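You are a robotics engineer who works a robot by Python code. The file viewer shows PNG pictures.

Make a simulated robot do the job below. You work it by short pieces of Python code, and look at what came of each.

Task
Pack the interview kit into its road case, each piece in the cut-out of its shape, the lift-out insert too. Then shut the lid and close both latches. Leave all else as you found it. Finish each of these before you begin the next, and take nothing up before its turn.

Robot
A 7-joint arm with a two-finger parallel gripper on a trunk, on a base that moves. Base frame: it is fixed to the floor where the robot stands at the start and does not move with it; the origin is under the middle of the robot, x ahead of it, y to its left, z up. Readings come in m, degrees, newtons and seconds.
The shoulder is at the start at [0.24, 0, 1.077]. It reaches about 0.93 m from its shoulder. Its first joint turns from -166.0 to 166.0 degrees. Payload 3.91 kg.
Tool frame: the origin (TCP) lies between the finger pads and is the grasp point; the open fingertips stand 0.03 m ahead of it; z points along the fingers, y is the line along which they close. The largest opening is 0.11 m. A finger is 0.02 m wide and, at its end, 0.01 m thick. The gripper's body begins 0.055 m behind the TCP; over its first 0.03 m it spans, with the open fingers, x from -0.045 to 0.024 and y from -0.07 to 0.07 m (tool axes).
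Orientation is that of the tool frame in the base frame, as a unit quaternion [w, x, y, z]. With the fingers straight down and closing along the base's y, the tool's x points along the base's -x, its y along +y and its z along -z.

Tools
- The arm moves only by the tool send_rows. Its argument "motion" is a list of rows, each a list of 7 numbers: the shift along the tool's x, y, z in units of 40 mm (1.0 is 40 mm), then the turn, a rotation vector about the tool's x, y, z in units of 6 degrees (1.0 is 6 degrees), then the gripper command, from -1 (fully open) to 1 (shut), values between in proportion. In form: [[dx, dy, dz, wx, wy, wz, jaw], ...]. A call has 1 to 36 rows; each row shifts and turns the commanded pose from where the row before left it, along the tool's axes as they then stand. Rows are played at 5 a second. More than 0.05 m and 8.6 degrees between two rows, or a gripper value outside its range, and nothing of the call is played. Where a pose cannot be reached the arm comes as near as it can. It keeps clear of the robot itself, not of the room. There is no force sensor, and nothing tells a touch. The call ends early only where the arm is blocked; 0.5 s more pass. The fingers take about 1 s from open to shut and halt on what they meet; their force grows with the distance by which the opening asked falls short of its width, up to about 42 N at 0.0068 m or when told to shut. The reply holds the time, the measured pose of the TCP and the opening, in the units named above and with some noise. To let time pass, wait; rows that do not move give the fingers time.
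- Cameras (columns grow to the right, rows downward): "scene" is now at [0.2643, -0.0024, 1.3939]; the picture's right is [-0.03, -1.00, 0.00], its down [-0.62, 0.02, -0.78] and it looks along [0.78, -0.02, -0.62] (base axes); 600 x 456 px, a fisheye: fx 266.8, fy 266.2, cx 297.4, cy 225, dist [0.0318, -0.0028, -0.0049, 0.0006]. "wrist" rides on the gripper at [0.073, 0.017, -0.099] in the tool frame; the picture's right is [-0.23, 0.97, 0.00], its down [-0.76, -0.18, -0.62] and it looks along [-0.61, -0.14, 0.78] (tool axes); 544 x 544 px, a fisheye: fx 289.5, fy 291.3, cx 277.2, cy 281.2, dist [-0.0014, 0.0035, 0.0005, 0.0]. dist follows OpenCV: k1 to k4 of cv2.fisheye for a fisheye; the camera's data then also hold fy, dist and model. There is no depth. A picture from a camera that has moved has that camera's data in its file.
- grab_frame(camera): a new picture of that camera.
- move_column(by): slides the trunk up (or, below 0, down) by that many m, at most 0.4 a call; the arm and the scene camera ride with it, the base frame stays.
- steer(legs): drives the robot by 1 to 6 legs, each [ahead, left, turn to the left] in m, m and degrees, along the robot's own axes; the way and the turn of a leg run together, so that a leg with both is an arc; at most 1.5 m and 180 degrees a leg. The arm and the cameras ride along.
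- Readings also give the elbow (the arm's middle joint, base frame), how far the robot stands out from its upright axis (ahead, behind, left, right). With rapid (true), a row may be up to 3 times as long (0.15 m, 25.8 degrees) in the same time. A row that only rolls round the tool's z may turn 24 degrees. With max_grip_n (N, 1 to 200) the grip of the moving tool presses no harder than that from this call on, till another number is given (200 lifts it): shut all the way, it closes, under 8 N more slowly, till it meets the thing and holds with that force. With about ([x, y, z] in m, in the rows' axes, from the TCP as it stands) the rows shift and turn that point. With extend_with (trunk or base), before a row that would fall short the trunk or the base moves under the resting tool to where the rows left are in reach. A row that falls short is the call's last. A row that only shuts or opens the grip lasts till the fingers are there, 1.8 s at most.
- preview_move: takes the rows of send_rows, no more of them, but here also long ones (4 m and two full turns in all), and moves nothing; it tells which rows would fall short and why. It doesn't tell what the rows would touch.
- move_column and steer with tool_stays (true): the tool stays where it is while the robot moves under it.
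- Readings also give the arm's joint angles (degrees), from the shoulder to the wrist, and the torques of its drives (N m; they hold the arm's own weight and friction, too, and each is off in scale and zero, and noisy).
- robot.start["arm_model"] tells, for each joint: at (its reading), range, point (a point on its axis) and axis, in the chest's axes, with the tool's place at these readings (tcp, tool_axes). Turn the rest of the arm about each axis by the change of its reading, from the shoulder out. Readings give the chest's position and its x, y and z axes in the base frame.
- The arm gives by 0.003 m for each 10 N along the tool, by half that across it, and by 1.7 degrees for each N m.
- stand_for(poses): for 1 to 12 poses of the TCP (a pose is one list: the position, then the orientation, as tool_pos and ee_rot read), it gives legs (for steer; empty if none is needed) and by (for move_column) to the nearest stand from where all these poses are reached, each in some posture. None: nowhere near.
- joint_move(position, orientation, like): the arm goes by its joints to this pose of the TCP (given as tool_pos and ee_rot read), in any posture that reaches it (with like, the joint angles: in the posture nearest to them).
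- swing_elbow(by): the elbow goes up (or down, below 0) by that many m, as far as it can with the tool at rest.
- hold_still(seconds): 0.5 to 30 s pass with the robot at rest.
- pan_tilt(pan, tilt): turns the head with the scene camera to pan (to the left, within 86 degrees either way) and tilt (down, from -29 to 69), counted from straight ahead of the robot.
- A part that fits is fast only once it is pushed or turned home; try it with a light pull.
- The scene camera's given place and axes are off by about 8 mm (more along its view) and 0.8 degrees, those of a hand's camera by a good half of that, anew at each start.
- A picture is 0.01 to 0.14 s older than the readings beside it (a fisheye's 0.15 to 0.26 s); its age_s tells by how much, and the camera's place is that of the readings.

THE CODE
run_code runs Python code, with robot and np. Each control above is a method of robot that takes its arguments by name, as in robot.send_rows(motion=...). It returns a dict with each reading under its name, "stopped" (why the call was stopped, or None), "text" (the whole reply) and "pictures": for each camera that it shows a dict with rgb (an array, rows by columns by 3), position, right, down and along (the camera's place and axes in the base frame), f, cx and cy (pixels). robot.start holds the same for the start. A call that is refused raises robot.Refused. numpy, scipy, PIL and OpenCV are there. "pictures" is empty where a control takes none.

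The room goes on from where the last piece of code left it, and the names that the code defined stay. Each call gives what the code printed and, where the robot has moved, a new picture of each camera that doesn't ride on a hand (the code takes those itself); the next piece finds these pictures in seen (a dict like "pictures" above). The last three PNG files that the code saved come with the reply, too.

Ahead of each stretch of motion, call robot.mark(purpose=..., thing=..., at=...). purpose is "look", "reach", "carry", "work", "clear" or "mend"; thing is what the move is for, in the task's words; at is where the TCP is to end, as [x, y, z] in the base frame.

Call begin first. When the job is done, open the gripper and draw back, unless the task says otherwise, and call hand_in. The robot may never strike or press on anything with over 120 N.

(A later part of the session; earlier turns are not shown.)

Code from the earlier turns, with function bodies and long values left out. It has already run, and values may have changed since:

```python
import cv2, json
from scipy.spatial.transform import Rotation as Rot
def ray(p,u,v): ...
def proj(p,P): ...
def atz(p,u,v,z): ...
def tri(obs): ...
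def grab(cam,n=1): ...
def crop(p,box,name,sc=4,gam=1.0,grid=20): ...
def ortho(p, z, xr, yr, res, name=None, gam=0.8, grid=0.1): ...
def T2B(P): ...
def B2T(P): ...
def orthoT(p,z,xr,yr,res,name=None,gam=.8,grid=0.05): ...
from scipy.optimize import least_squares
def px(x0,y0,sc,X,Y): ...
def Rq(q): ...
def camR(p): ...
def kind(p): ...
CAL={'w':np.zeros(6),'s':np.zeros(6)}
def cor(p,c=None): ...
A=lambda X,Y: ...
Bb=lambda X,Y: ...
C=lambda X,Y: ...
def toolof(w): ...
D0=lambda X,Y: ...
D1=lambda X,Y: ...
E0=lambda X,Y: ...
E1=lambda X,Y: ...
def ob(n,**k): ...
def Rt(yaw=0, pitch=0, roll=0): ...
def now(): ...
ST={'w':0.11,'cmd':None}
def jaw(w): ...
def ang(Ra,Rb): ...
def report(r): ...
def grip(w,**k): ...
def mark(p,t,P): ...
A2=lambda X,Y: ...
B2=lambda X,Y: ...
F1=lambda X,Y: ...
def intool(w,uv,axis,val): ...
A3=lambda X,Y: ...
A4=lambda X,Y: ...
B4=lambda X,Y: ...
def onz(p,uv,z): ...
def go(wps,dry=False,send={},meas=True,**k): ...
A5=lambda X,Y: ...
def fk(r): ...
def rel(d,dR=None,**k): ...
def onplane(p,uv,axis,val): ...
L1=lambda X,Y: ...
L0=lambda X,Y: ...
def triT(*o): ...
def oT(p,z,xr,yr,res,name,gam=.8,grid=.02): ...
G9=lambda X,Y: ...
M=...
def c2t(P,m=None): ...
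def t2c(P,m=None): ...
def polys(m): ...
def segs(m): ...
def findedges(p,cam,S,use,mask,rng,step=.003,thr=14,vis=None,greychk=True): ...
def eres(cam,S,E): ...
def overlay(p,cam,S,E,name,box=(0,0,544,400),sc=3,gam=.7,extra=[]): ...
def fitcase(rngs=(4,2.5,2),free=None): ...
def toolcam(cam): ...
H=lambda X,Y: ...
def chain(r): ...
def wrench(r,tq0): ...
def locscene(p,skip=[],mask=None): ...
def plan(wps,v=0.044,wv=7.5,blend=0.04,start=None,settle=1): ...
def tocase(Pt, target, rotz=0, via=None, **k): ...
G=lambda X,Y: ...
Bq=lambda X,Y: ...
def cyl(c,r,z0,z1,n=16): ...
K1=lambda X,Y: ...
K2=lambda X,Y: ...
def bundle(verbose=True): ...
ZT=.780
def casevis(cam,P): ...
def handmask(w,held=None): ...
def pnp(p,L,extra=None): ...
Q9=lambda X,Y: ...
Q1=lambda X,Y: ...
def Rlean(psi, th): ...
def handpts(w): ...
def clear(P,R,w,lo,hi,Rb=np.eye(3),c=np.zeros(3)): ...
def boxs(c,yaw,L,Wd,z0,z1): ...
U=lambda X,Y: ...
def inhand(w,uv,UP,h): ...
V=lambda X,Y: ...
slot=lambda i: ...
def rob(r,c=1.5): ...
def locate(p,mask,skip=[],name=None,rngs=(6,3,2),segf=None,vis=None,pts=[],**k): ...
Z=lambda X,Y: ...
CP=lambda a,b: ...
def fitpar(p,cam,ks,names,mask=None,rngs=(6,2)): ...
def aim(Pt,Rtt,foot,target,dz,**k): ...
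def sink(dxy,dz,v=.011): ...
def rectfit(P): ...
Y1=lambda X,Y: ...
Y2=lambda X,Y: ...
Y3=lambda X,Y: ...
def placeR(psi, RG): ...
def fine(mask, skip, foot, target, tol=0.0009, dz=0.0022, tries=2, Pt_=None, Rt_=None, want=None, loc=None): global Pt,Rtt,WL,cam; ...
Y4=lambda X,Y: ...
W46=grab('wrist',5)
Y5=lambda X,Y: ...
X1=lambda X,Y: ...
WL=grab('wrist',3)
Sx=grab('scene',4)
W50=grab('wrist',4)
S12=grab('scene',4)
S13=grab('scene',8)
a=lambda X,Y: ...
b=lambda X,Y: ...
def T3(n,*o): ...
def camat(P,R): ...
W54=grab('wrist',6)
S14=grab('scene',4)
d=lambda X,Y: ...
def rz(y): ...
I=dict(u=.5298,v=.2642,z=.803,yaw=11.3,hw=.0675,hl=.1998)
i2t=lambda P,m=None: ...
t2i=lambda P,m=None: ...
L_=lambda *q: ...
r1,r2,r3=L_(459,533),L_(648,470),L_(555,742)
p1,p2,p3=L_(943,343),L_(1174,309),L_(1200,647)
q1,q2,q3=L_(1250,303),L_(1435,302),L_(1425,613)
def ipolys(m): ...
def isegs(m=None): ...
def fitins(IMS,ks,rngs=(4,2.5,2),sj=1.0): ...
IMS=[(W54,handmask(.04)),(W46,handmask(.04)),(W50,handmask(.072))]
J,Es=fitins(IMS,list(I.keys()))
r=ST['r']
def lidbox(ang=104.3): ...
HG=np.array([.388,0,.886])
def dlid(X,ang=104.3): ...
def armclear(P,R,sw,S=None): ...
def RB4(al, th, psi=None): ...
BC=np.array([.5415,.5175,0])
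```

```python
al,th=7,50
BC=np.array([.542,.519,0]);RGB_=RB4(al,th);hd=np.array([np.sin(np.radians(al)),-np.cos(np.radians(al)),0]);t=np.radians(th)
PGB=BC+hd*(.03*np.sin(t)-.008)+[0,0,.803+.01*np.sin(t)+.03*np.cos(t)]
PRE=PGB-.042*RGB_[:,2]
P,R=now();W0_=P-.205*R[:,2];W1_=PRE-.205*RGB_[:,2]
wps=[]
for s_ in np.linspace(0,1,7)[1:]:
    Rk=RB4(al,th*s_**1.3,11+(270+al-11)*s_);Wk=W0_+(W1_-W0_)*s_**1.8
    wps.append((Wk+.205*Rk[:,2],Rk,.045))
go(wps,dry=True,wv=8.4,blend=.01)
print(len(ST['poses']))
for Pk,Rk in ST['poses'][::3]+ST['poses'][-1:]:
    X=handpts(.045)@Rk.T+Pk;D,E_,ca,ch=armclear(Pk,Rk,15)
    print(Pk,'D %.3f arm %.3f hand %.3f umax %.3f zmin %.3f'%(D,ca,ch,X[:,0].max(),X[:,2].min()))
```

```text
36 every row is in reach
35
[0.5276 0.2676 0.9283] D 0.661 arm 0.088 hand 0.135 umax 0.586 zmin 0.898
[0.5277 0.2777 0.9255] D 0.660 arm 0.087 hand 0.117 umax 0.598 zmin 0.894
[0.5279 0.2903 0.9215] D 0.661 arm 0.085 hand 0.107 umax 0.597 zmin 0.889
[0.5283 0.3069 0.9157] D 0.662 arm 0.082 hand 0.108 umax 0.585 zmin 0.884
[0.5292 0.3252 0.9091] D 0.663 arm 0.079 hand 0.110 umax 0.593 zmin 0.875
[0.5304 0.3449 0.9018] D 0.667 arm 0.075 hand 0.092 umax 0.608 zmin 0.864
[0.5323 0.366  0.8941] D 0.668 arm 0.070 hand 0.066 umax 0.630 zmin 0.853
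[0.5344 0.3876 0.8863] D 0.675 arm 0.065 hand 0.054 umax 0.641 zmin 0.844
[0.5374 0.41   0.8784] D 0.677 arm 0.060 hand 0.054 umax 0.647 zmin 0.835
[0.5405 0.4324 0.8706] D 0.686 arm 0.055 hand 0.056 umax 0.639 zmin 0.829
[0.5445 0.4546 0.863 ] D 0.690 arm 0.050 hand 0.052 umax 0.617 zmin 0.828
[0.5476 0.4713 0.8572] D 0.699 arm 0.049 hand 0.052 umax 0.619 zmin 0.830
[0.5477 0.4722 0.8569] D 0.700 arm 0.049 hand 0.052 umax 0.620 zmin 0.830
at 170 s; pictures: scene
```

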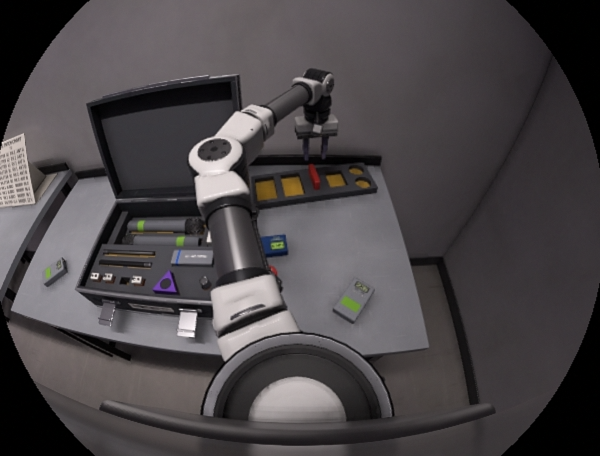

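```python
crop(S13,(395,235,475,300),'a.png',12,.6,grid=10)
crop(W50,(90,0,170,100),'b.png',8,.6,grid=10)
for uv in [(410,264),(437,263.5)]:print(onz(S13,uv,0))
print('rail',onz(W54,H(283,855),ZT),onz(W54,H(1600,808),ZT))
```

```text
[ 0.6758 -0.3824  0.    ]
[ 0.6694 -0.5764  0.    ]
rail [0.6474 0.0129 0.78  ] [0.6446 0.6359 0.78  ]
at 170 s; pictures: a.png, b.png
```

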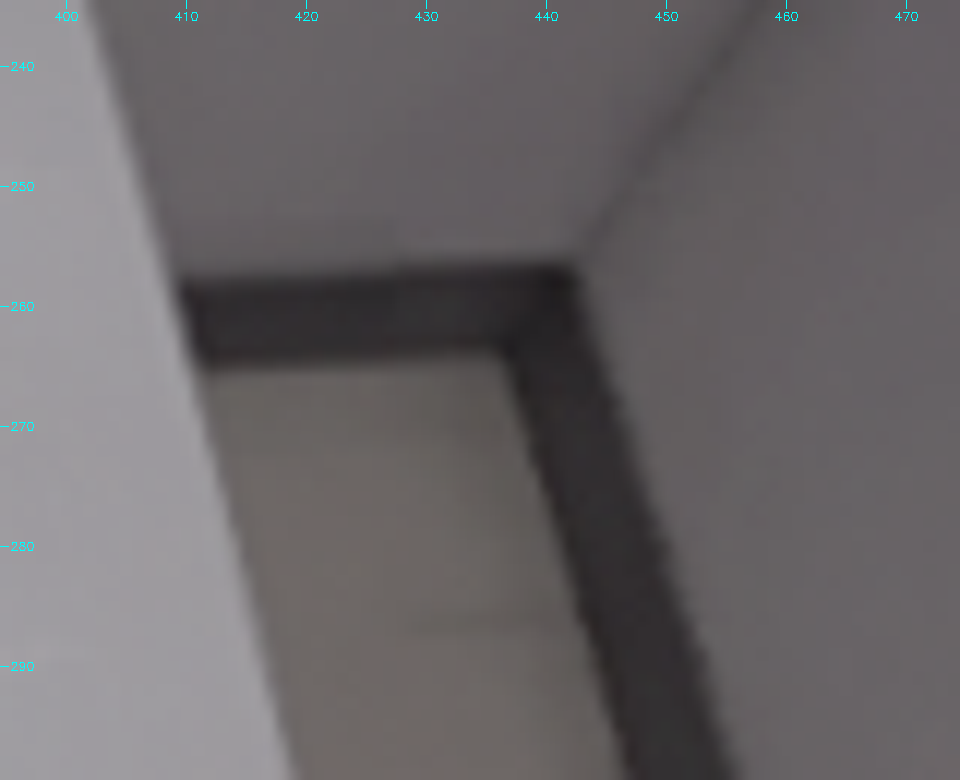

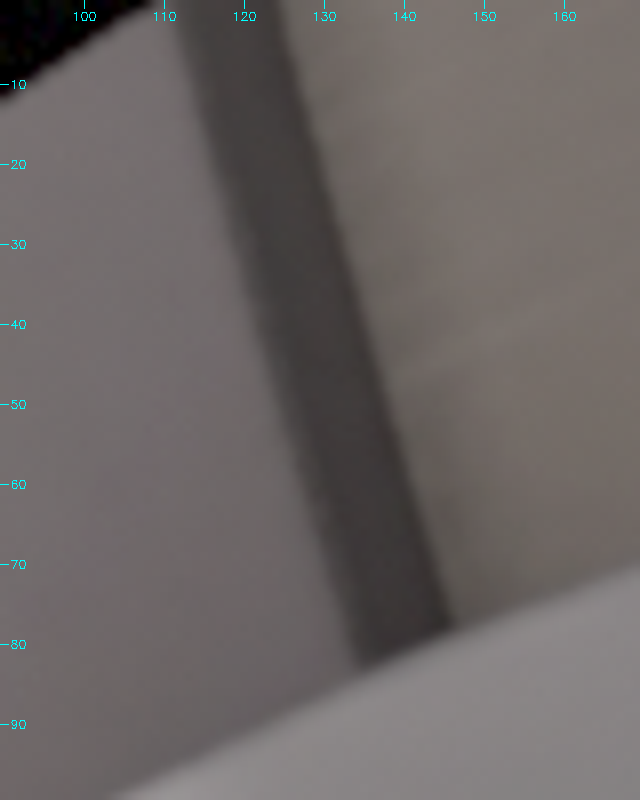

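```python
mark('reach','battery',PGB)
wps2=[(Pk-[.008*np.sin(np.pi*(i+1)/6),0,0],Rk,w_) for i,(Pk,Rk,w_) in enumerate(wps)]
go(wps2,wv=8.4,blend=.01)
W55=grab('wrist',6);crop(W55,(0,0,544,544),'a.png',3,.6)
S15=grab('scene',4);crop(S15,(150,60,370,260),'b.png',6,.8)
```

```text
t 176.9 stop None T [0.5497 0.472  0.8571] w 0.0447 err mm [ 1.9 -0.2  0.1] deg [-0.22 -0.08 -0.43]
  q [-20.0, 90.2, 111.9, 41.8, 117.0, 100.1, -118.4] tq [1.43, 28.57, -7.43, -1.92, 0.97, 0.42, -0.12] elb [0.2257 0.4063 1.0684] chest z 1.0801
at 177 s; pictures: scene, a.png, b.png
```

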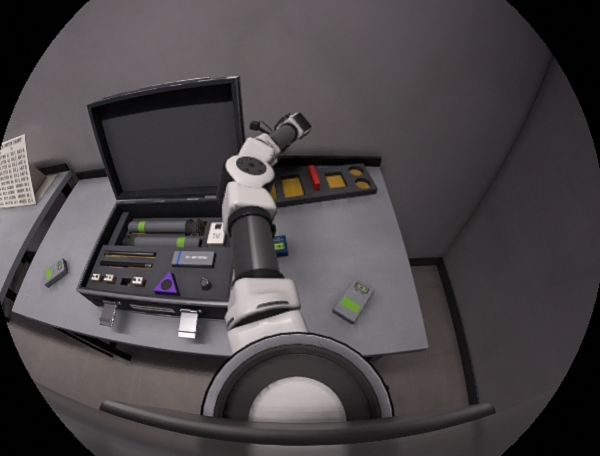

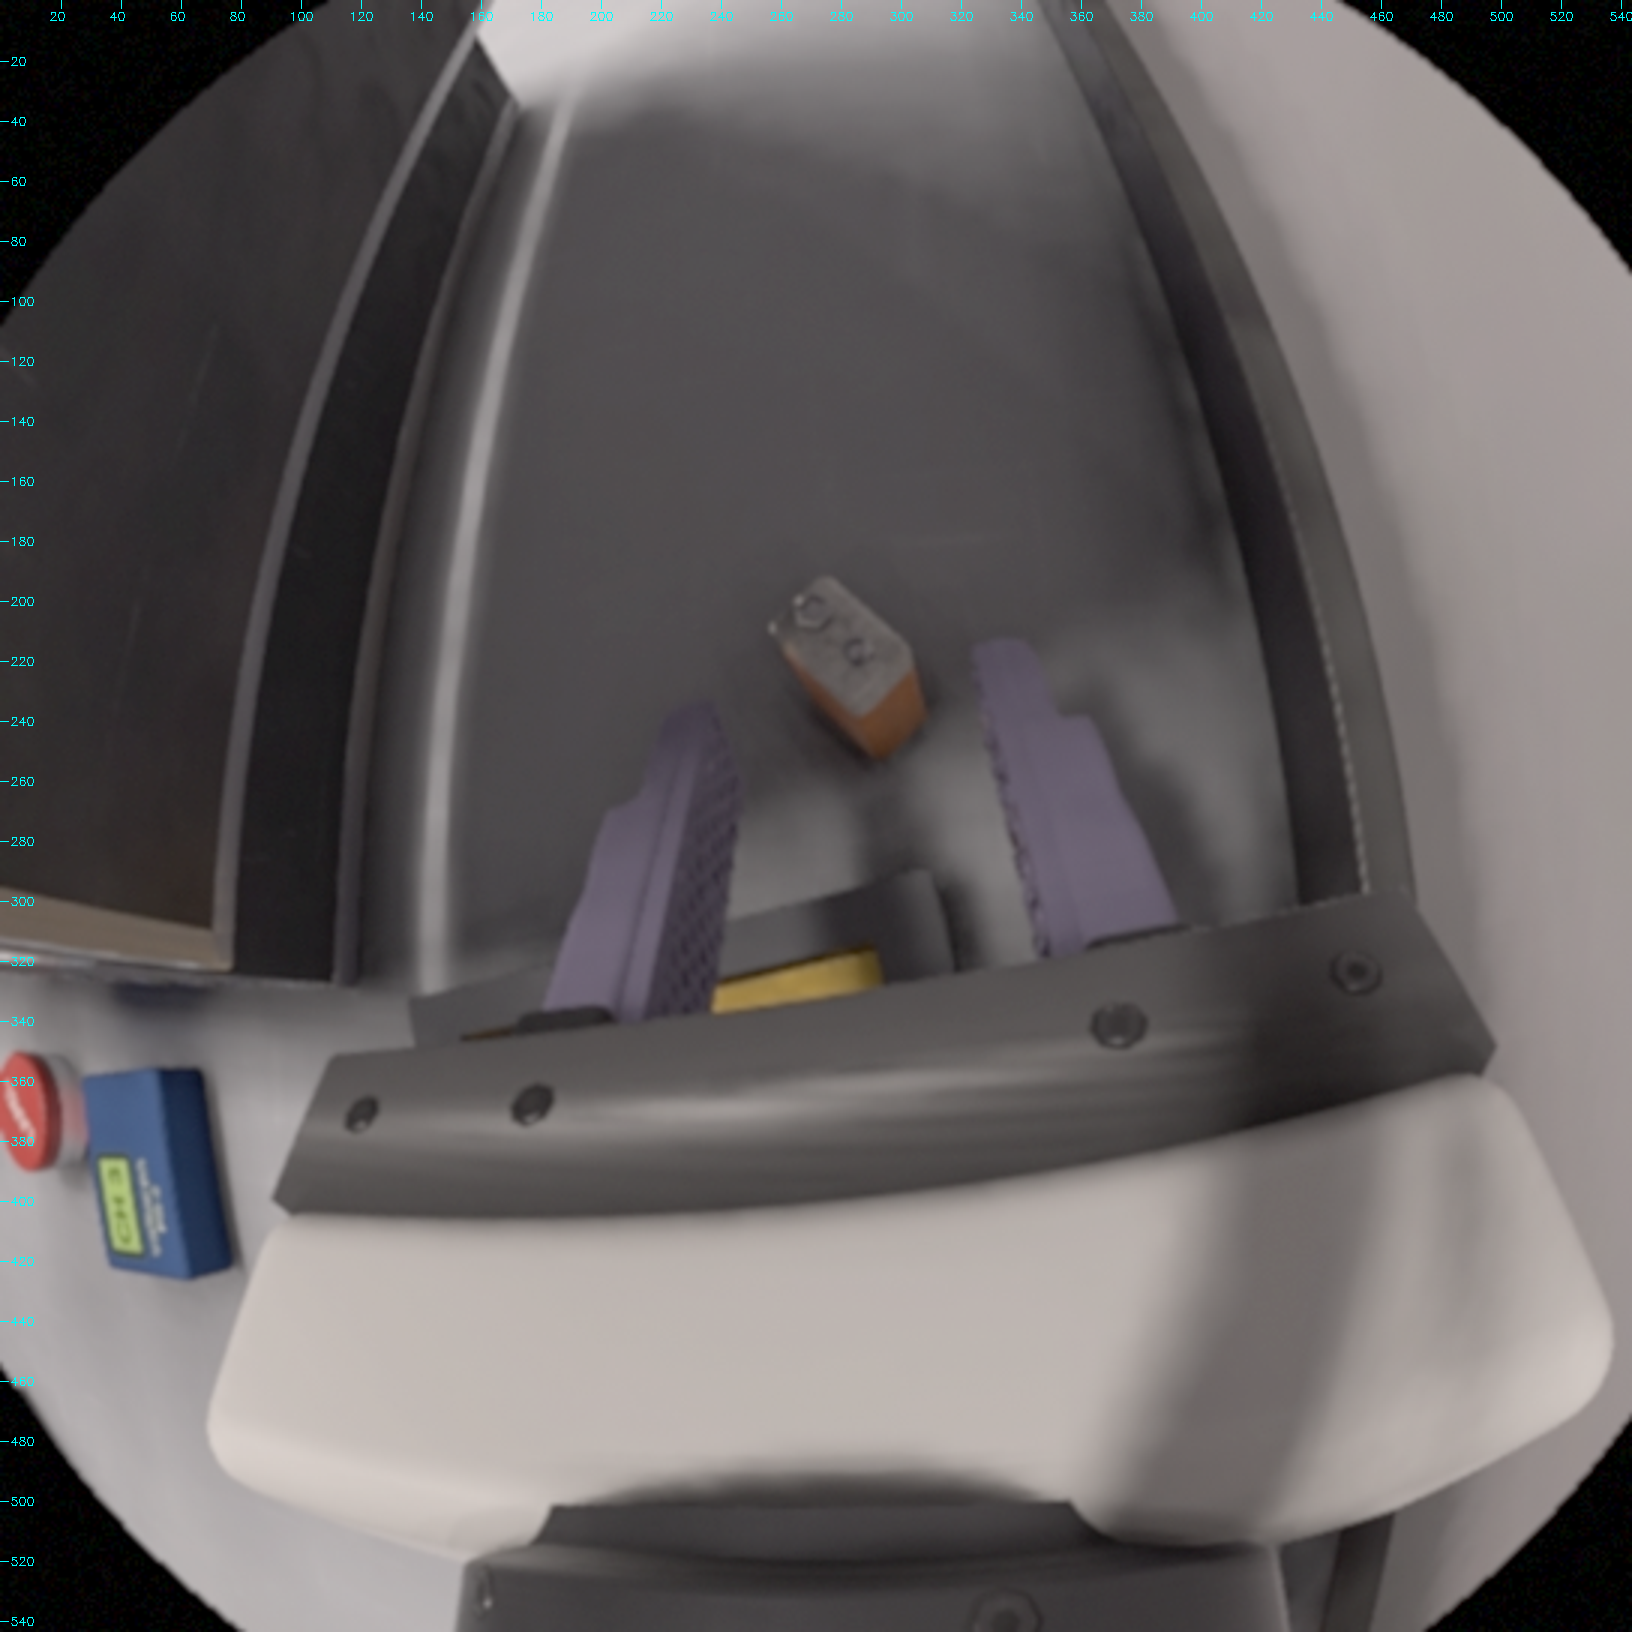

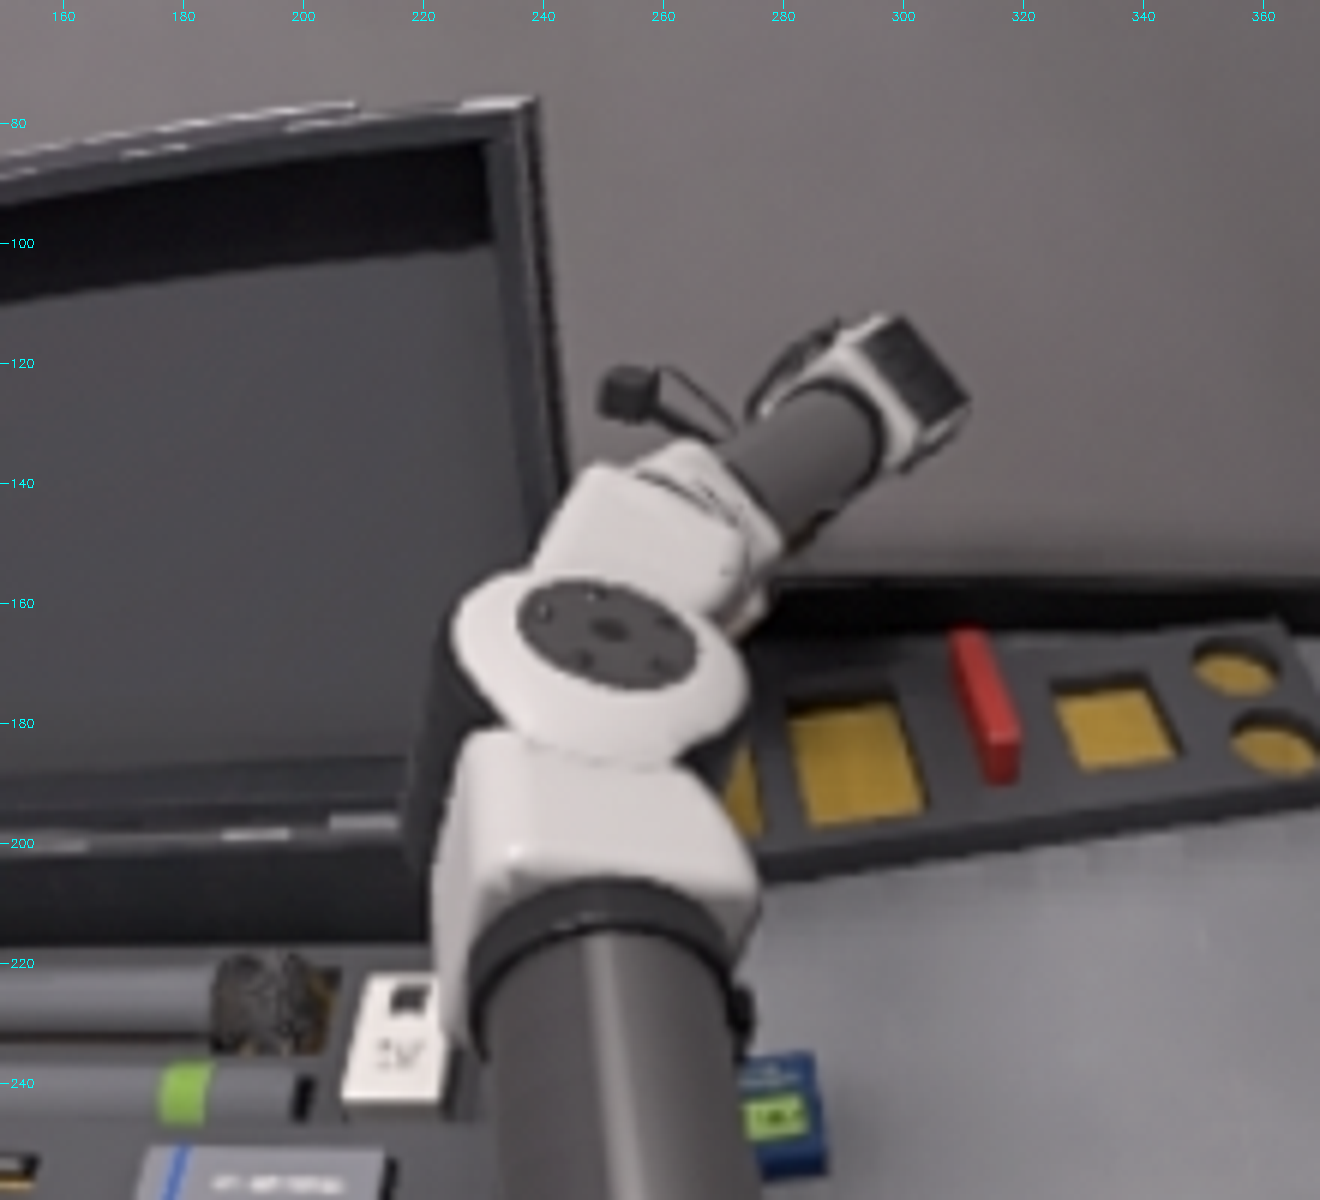

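```python
crop(W55,(240,180,320,260),'a.png',14,.55,grid=10)
print('lid outer-bottom edge',onplane(W55,H(232,968),1,.449),onplane(W55,H(0,940),1,.449),'case back bottom',onz(W55,H(357,985),ZT),onz(W55,H(522,105),ZT))
P,R=now()
print([np.round(x,3) for x in armclear(PGB,RGB_,20,np.array([-.128,.317,1.08]))],[np.round(x,3) for x in armclear(P,R,20,np.array([-.128,.317,1.08]))])
```

```text
lid outer-bottom edge [0.4247 0.449  0.8644] [0.4251 0.449  0.919 ] case back bottom [0.3856 0.4491 0.78  ] [0.384  0.8724 0.78  ]
[np.float64(0.702), array([0.219, 0.415, 1.05 ]), np.float64(0.034), np.float64(0.052)] [np.float64(0.701), array([0.224, 0.4  , 1.065]), np.float64(0.051), np.float64(0.053)]
at 177 s; pictures: a.png
```

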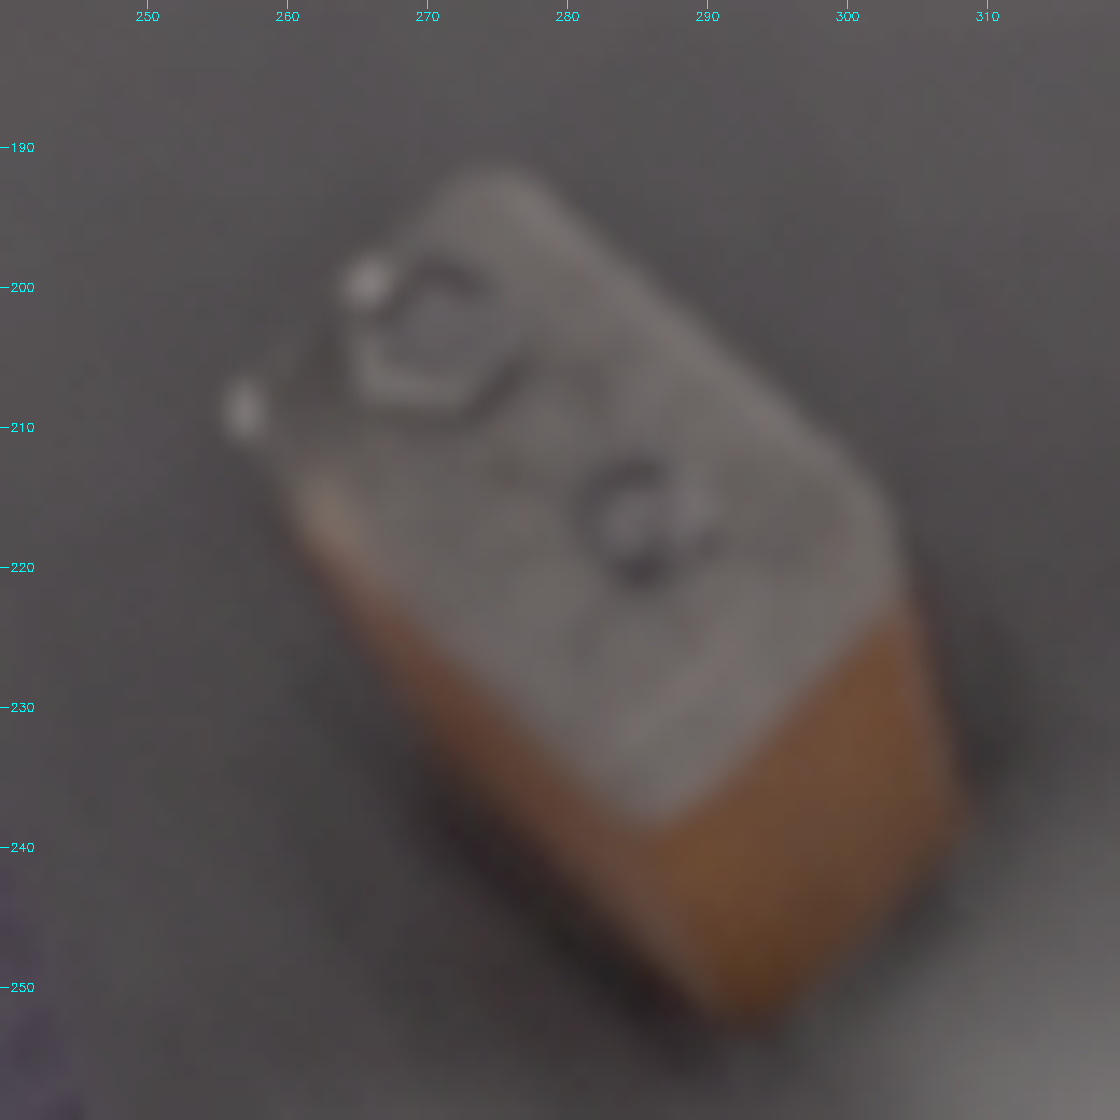

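```python
e=lambda X,Y:px(240,180,14,X,Y)
A_=onz(W55,e(497,148),ZT+.0445);B_=onz(W55,e(897,492),ZT+.0445);C_=onz(W55,e(207,412),ZT+.0445)
D_=onz(W55,e(748,1052),ZT);E_=onz(W55,e(978,825),ZT)
print(A_,B_,C_,D_,E_);print('centre',(B_+C_)/2,(A_+D_)/2,'long',np.degrees(np.arctan2(*(A_-B_)[1::-1])),np.linalg.norm(A_-B_),np.linalg.norm(A_-C_))
```

```text
[0.5402 0.5317 0.8245] [0.5572 0.5128 0.8245] [0.5266 0.5201 0.8245] [0.5444 0.501  0.78  ] [0.5573 0.5125 0.78  ]
centre [0.5419 0.5164 0.8245] [0.5423 0.5163 0.8023] long 131.8219794972968 0.025421382331516817 0.017887371083694852
at 177 s; pictures: none, as the robot has not moved
```

```python
BC=np.array([.542,.5164,0]);PGB=BC+hd*(.03*np.sin(t)-.008)+[0,0,.803+.01*np.sin(t)+.03*np.cos(t)]
go([(PGB,RGB_,.040)],v=.016)
W56=grab('wrist',4)
Pq,Rq_=now();print('battery in tool',Rq_.T@(BC+[0,0,.818]-Pq))
crop(W56,(220,160,380,320),'a.png',8,.55)
```

```text
t 178.2 stop None T [0.5429 0.5012 0.8303] w 0.0397 err mm [-0.9 -0.3  0.4] deg [0.28 0.05 0.03]
  q [-22.2, 88.1, 113.2, 41.5, 118.1, 97.3, -118.7] tq [1.03, 29.03, -6.9, -2.04, 0.9, 0.39, -0.18] elb [0.2228 0.4174 1.0519] chest z 1.0801
battery in tool [0.0002 0.001  0.0196]
at 178 s; pictures: scene, a.png
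```

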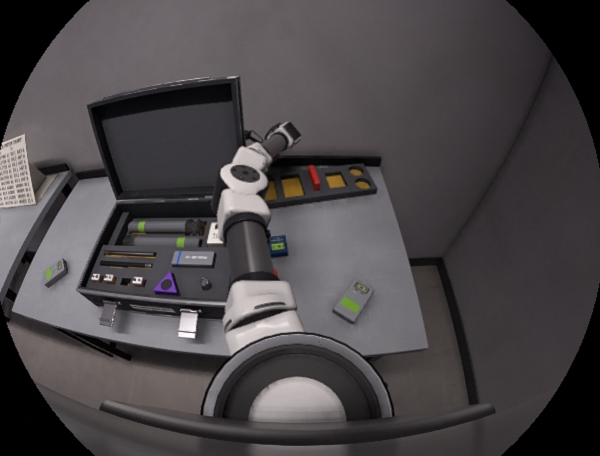

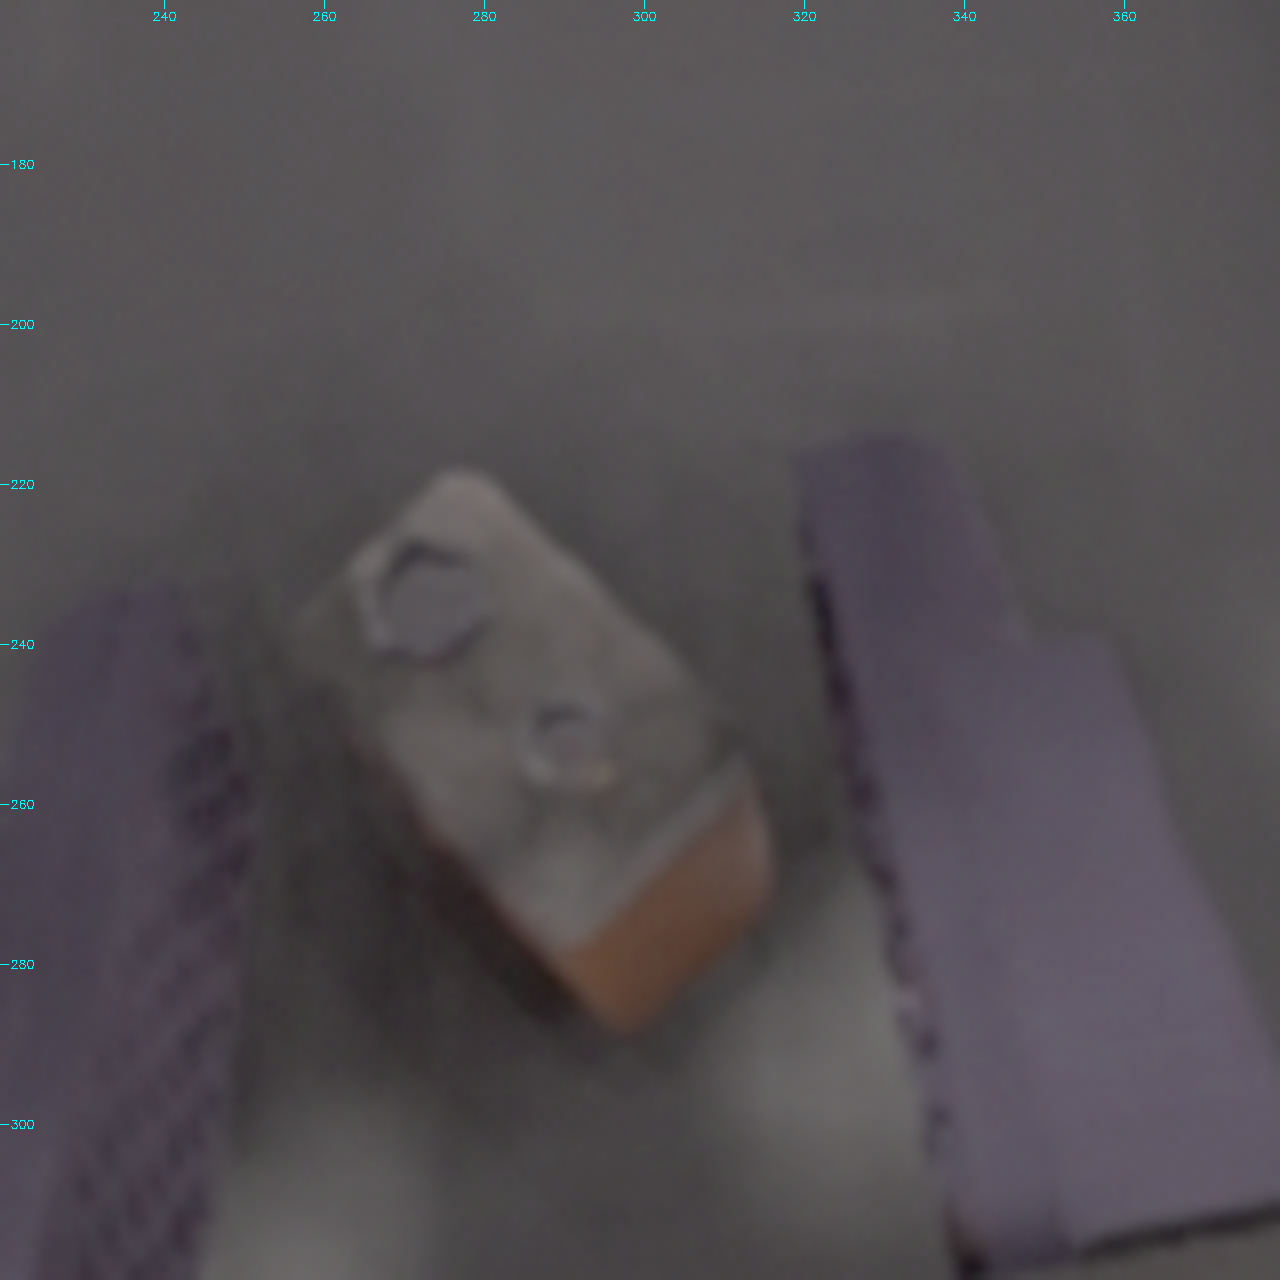

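```python
grip(0.0)
W57=grab('wrist',6);PG,RG=now()
crop(W57,(220,160,380,320),'a.png',8,.55)
```

```text
t 179.0 stop None T [0.5428 0.5014 0.8304] w 0.016 err mm [-1.  -0.1  0.4] deg [0.28 0.06 0.02]
  q [-22.2, 88.1, 113.2, 41.4, 118.1, 97.3, -118.7] tq [1.66, 29.08, -6.86, -2.07, 0.89, 0.48, -0.16] elb [0.2228 0.4174 1.0519] chest z 1.0801
at 179 s; pictures: scene, a.png
```

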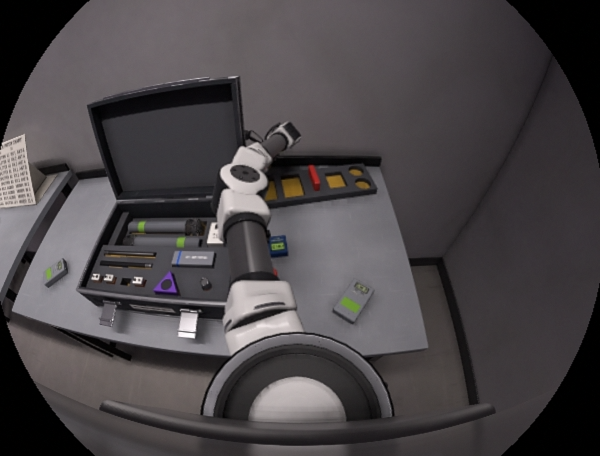

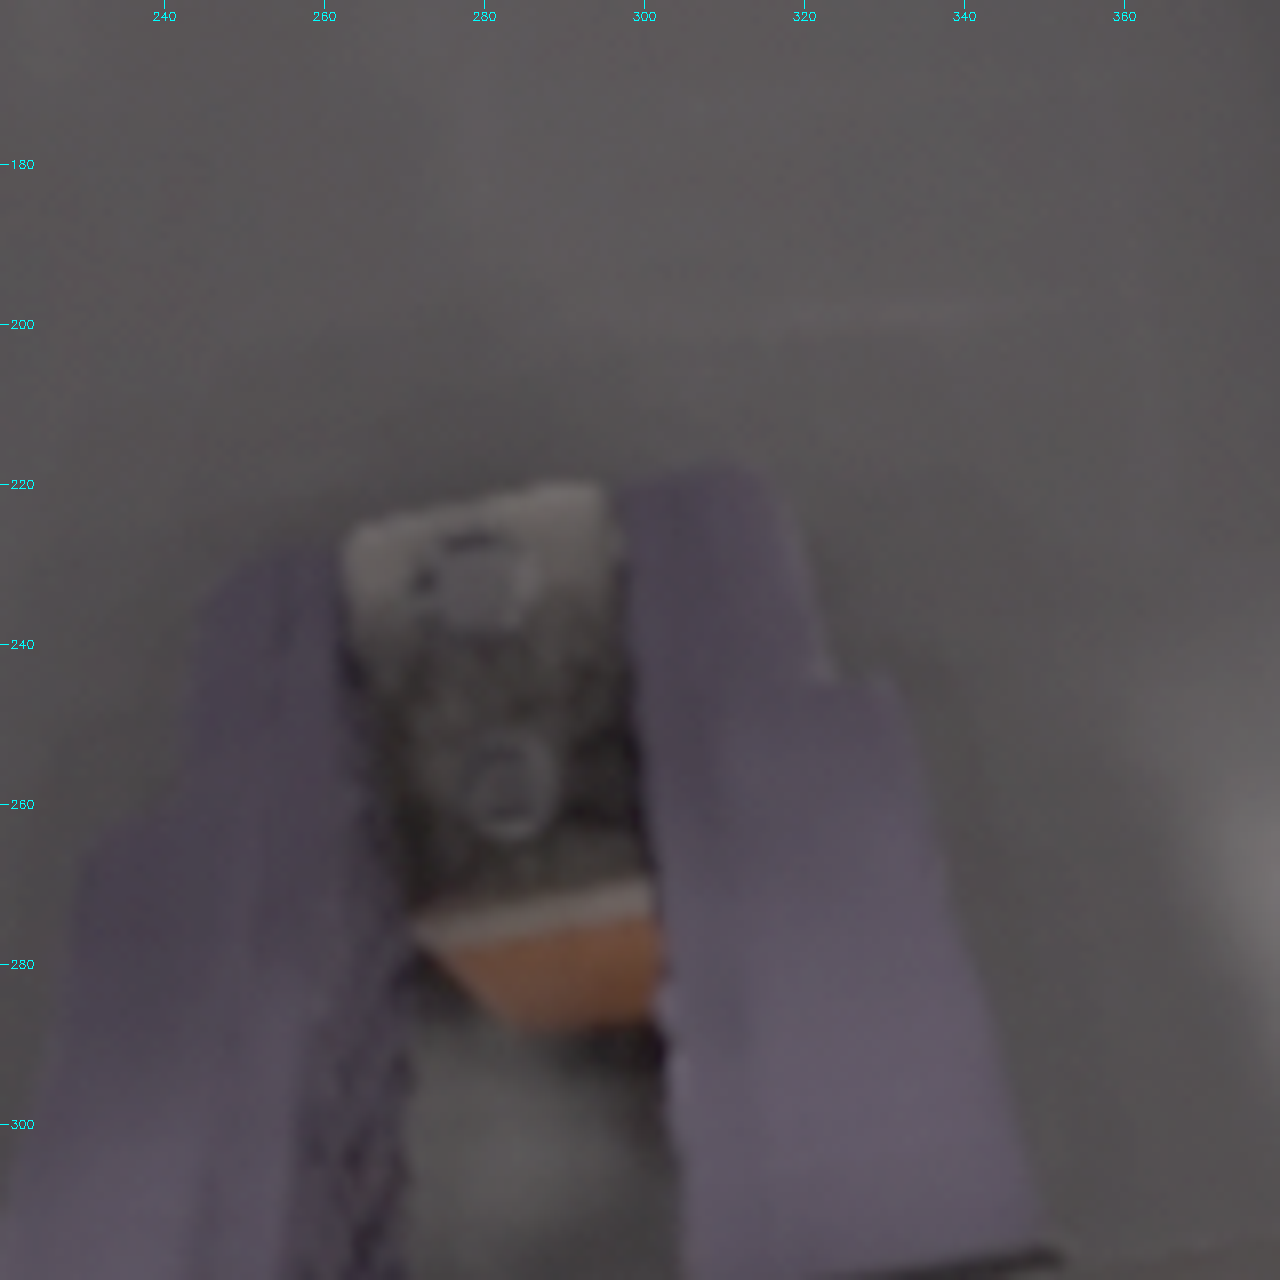

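```python
tp=[onz(W57,V(*q),ZT+.0445) for q in [(338,527),(610,476),(655,878),(400,912)]]
bt=[onz(W57,V(*q),ZT) for q in [(520,1035),(660,1020)]]
lf=np.array([-np.sin(np.radians(7)),np.cos(np.radians(7)),0]);sd=np.array([lf[1],-lf[0],0])
for X in tp+bt:print(np.round([(X-PG)@lf,(X-PG)@sd,X[2]-PG[2]],4))
```

```text
[ 0.0268 -0.0094 -0.0059]
[ 0.0265  0.0083 -0.0059]
[ 0.0004  0.0067 -0.0059]
[ 0.0013 -0.0089 -0.0059]
[ 0.0009 -0.0087 -0.0504]
[ 0.0001  0.0025 -0.0504]
at 179 s; pictures: none, as the robot has not moved
```

```python
FOOT=RG.T@(.0135*lf-.0004*sd+[0,0,ZT-PG[2]]);UPB=RG.T@[0,0,1.];print(FOOT,UPB)
yG=np.degrees(np.arctan2(RG[1,1],RG[0,1]));print(yG)
RP=rz(M['yaw']-yG)@RG
tgt=c2t(slot(3))-RP@FOOT+[0,0,.009];print(tgt)
wps=[(PG+[0,-.012,.04],RG,0),(np.array([.53,.37,.93]),RB4(5,32),0),(np.array([.38,.35,.97]),RB4(2,15),0),(np.array([.22,.52,.972]),RB4(0,20),0),(np.array([.135,.70,.962]),RB4(0,46),0),(tgt,RP,0)]
go(wps,dry=True,blend=.05)
bt_=np.array([FOOT+RG.T@(lf*a_+[0,0,h_]) for a_ in(-.013,.013) for h_ in(0,.045)])
for Pk,Rk in ST['poses']:
    X=np.r_[handpts(.016),bt_]@Rk.T+Pk;D,E_,ca,ch=armclear(Pk,Rk,15)
    print(Pk,'D %.3f arm %.3f hand %.3f zmin %.3f'%(D,ca,dlid(X).min(),X[:,2].min()))
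```

```text
[-0.0301 -0.0004  0.0426] [ 0.7692 -0.0005 -0.639 ]
7.0245089289687845
[0.1284 0.7187 0.9248]
22 every row is in reach
[0.5428 0.4939 0.8547] D 0.696 arm 0.037 hand 0.046 zmin 0.804
[0.5403 0.466  0.8821] D 0.688 arm 0.048 hand 0.039 zmin 0.830
[0.5362 0.4281 0.901 ] D 0.679 arm 0.061 hand 0.052 zmin 0.847
[0.5289 0.393  0.9192] D 0.669 arm 0.074 hand 0.052 zmin 0.864
[0.507  0.3709 0.9342] D 0.646 arm 0.085 hand 0.043 zmin 0.878
[0.4702 0.362  0.946 ] D 0.608 arm 0.089 hand 0.037 zmin 0.889
[0.4294 0.3566 0.9568] D 0.567 arm 0.092 hand 0.031 zmin 0.900
[0.3909 0.3584 0.9656] D 0.529 arm 0.103 hand 0.024 zmin 0.909
[0.3573 0.3756 0.97  ] D 0.496 arm 0.112 hand 0.045 zmin 0.913
[0.3278 0.4055 0.9707] D 0.467 arm 0.115 hand 0.054 zmin 0.914
[0.2986 0.4364 0.971 ] D 0.441 arm 0.124 hand 0.069 zmin 0.914
[0.2695 0.4674 0.9714] D 0.417 arm 0.141 hand 0.095 zmin 0.915
[0.2409 0.4988 0.9716] D 0.397 arm 0.164 hand 0.120 zmin 0.915
[0.2163 0.5329 0.9709] D 0.382 arm 0.186 hand 0.143 zmin 0.914
[0.1963 0.5701 0.9692] D 0.370 arm 0.203 hand 0.160 zmin 0.913
[0.1782 0.6085 0.9671] D 0.361 arm 0.218 hand 0.175 zmin 0.911
[0.16   0.647  0.9649] D 0.356 arm 0.232 hand 0.191 zmin 0.910
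[0.142  0.6853 0.9626] D 0.354 arm 0.246 hand 0.206 zmin 0.910
[0.1322 0.7079 0.9461] D 0.354 arm 0.248 hand 0.210 zmin 0.895
[0.1292 0.7164 0.9293] D 0.354 arm 0.246 hand 0.208 zmin 0.879
[0.1284 0.7187 0.9248] D 0.355 arm 0.245 hand 0.208 zmin 0.874
at 179 s; pictures: scene
```

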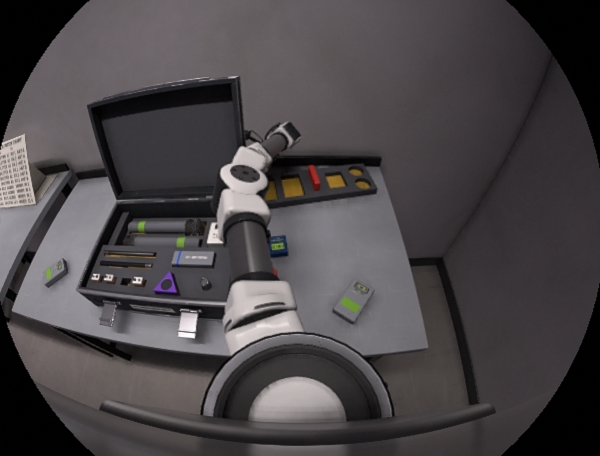

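```python
wps=[(PG+[0,-.012,.04],RG,0),(np.array([.53,.355,.93]),RB4(5,30),0),(np.array([.365,.325,.97]),RB4(2,12),0),(np.array([.22,.52,.972]),RB4(0,20),0),(np.array([.131,.714,.962]),RB4(0,47),0),(tgt,RP,0)]
go(wps,dry=True,blend=.05)
mark('carry','battery',tgt-[0,0,.029])
go(wps,blend=.05,v=.04)
W58=grab('wrist',6)
mk=handmask(.016);cv2.fillPoly(mk,[np.array([V(300,490),V(640,440),V(720,1070),V(380,1090)]).round().astype(np.int32)],1)
Pt,Rtt,cam=locate(W58,mk,[],'a.png',box=(0,0,544,400),sc=3)
print('err',c2t(slot(3))-(Pt+Rtt@FOOT))
crop(W58,(220,160,380,320),'b.png',8,.6)
```

```text
23 every row is in reach
t 184.2 stop None T [0.127  0.7161 0.9236] w 0.016 err mm [-1.4 -2.6 -1.2] deg [-0.36 -0.18  0.28]
  q [-108.6, 106.9, 101.6, 132.8, 130.0, 93.2, -119.5] tq [1.79, 16.23, -10.72, -0.76, 0.85, 0.68, -0.19] elb [-0.1995  0.6561  1.1752] chest z 1.077
locate n 364 mad 0.28 jit [ 1.3 -1.8  0.2  0.7 -1.7  0.6] tool(case) [0.1286 0.7182 0.9236] rot [-89.88   0.35  49.98]
err [ 0.      0.0012 -0.0077]
at 184 s; pictures: scene, a.png, b.png
```

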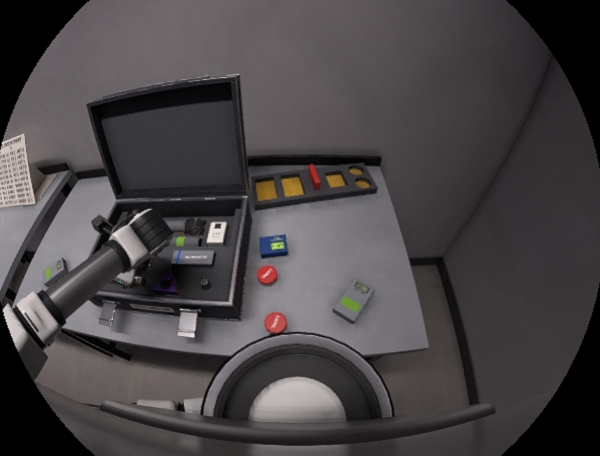

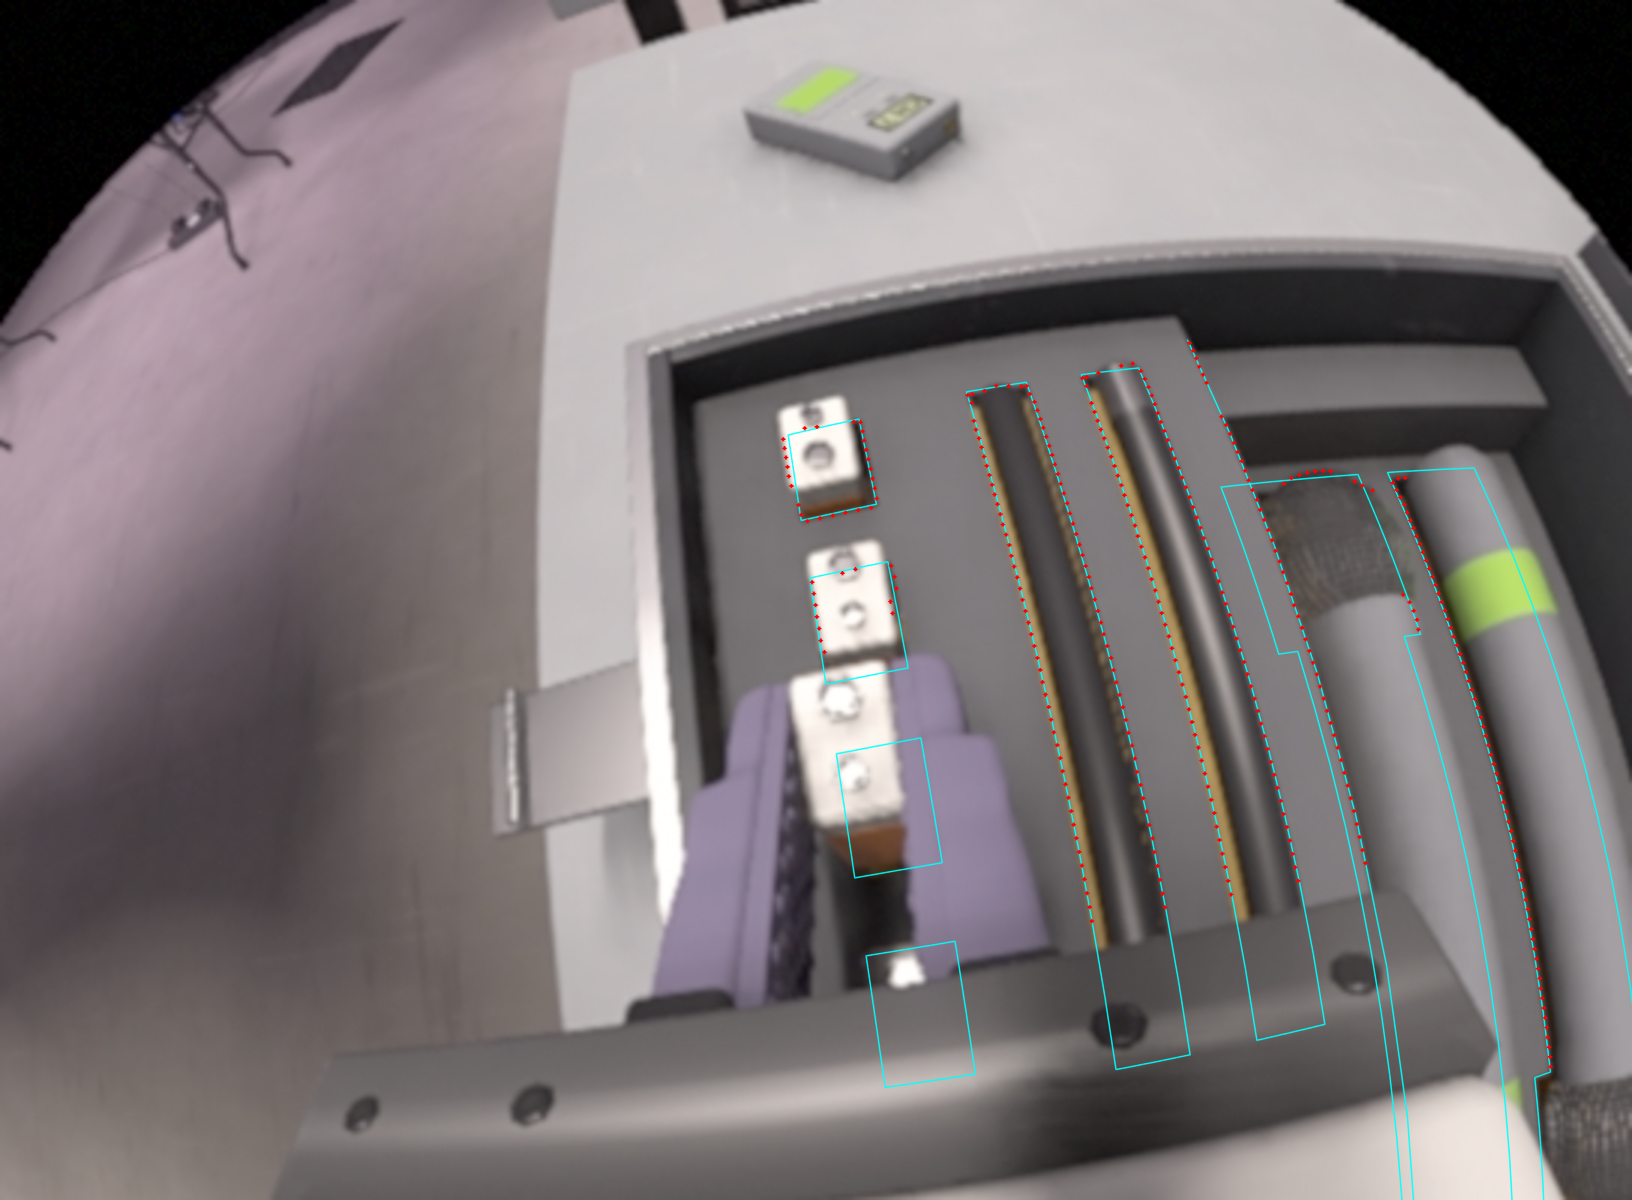

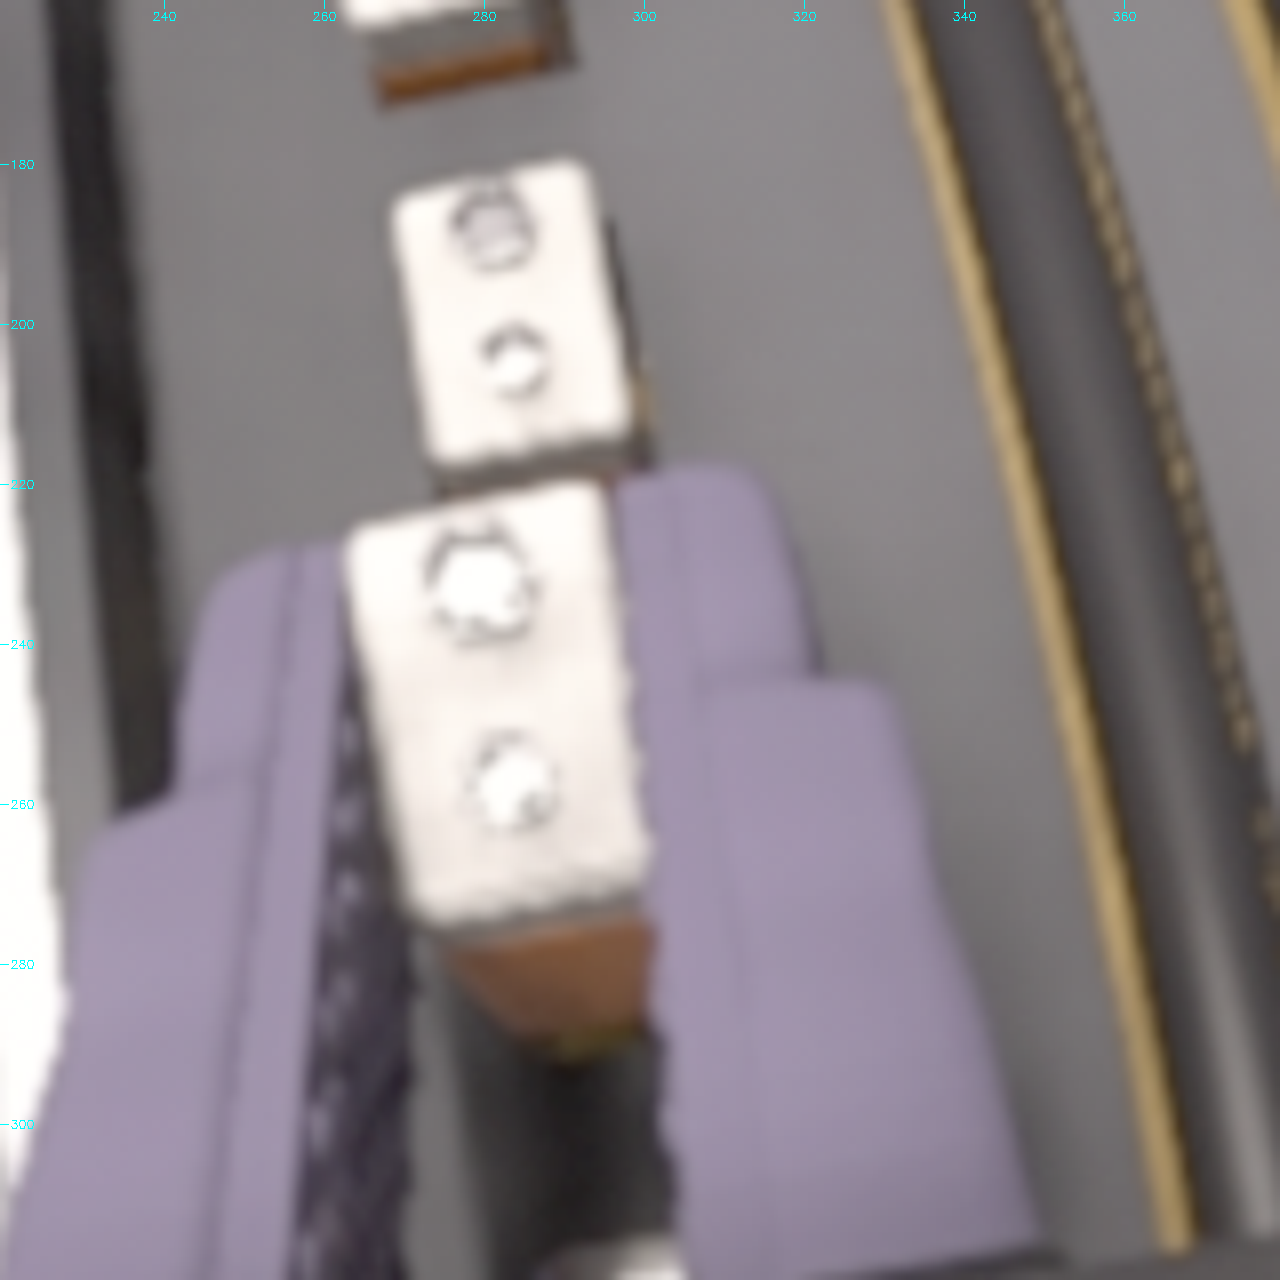

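```python
SK=['m1','m2','ad','b2','b3','b4','tx','tri','hole']
mk2=mk.copy();cv2.fillPoly(mk2,[np.array([H(770,390),H(860,385),H(872,480),H(785,500)]).round().astype(np.int32)],1)
Pt,Rtt,cam=locate(W58,mk2,SK);print('err',c2t(slot(3))-(Pt+Rtt@FOOT))
err=fine(mk2,SK,FOOT,slot(3),tol=.001,want=RP)
S,N=segs(M)
overlay(WL,cam,S,None,'a.png',box=(220,110,380,320),sc=7,gam=.5,extra=[boxs(Pt+Rtt@FOOT,90.25,.025,.016,(Pt+Rtt@FOOT)[2],(Pt+Rtt@FOOT)[2]+.0445)])
```

```text
locate n 253 mad 0.13 jit [ 0.8 -1.8 -0.3  0.7  0.1 -0.2] tool(case) [0.1284 0.7181 0.9241] rot [-89.78   0.3   49.96]
err [ 0.0002  0.0013 -0.0082]
move mm [ 0.3  1.  -6.1] deg [ 0.32  0.19 -0.28]
t 185.1 stop None T [0.1275 0.7176 0.9187] w 0.016 err mm [0.2 0.6 1.2] deg [ 0.21  0.21 -0.15]
  q [-108.1, 106.6, 102.8, 132.6, 131.3, 93.2, -119.7] tq [1.98, 15.85, -10.36, -0.71, 0.85, 0.64, -0.15] elb [-0.1983  0.656   1.1713] chest z 1.077
locate n 249 mad 0.15 jit [ 1.3 -0.5  1.3 -0.5 -0.1 -0.7] tool(case) [0.1288 0.7185 0.9173] rot [-90.36   0.27  50.43]
left mm [ 0.   0.4 -1.5]
at 185 s; pictures: scene, a.png
```

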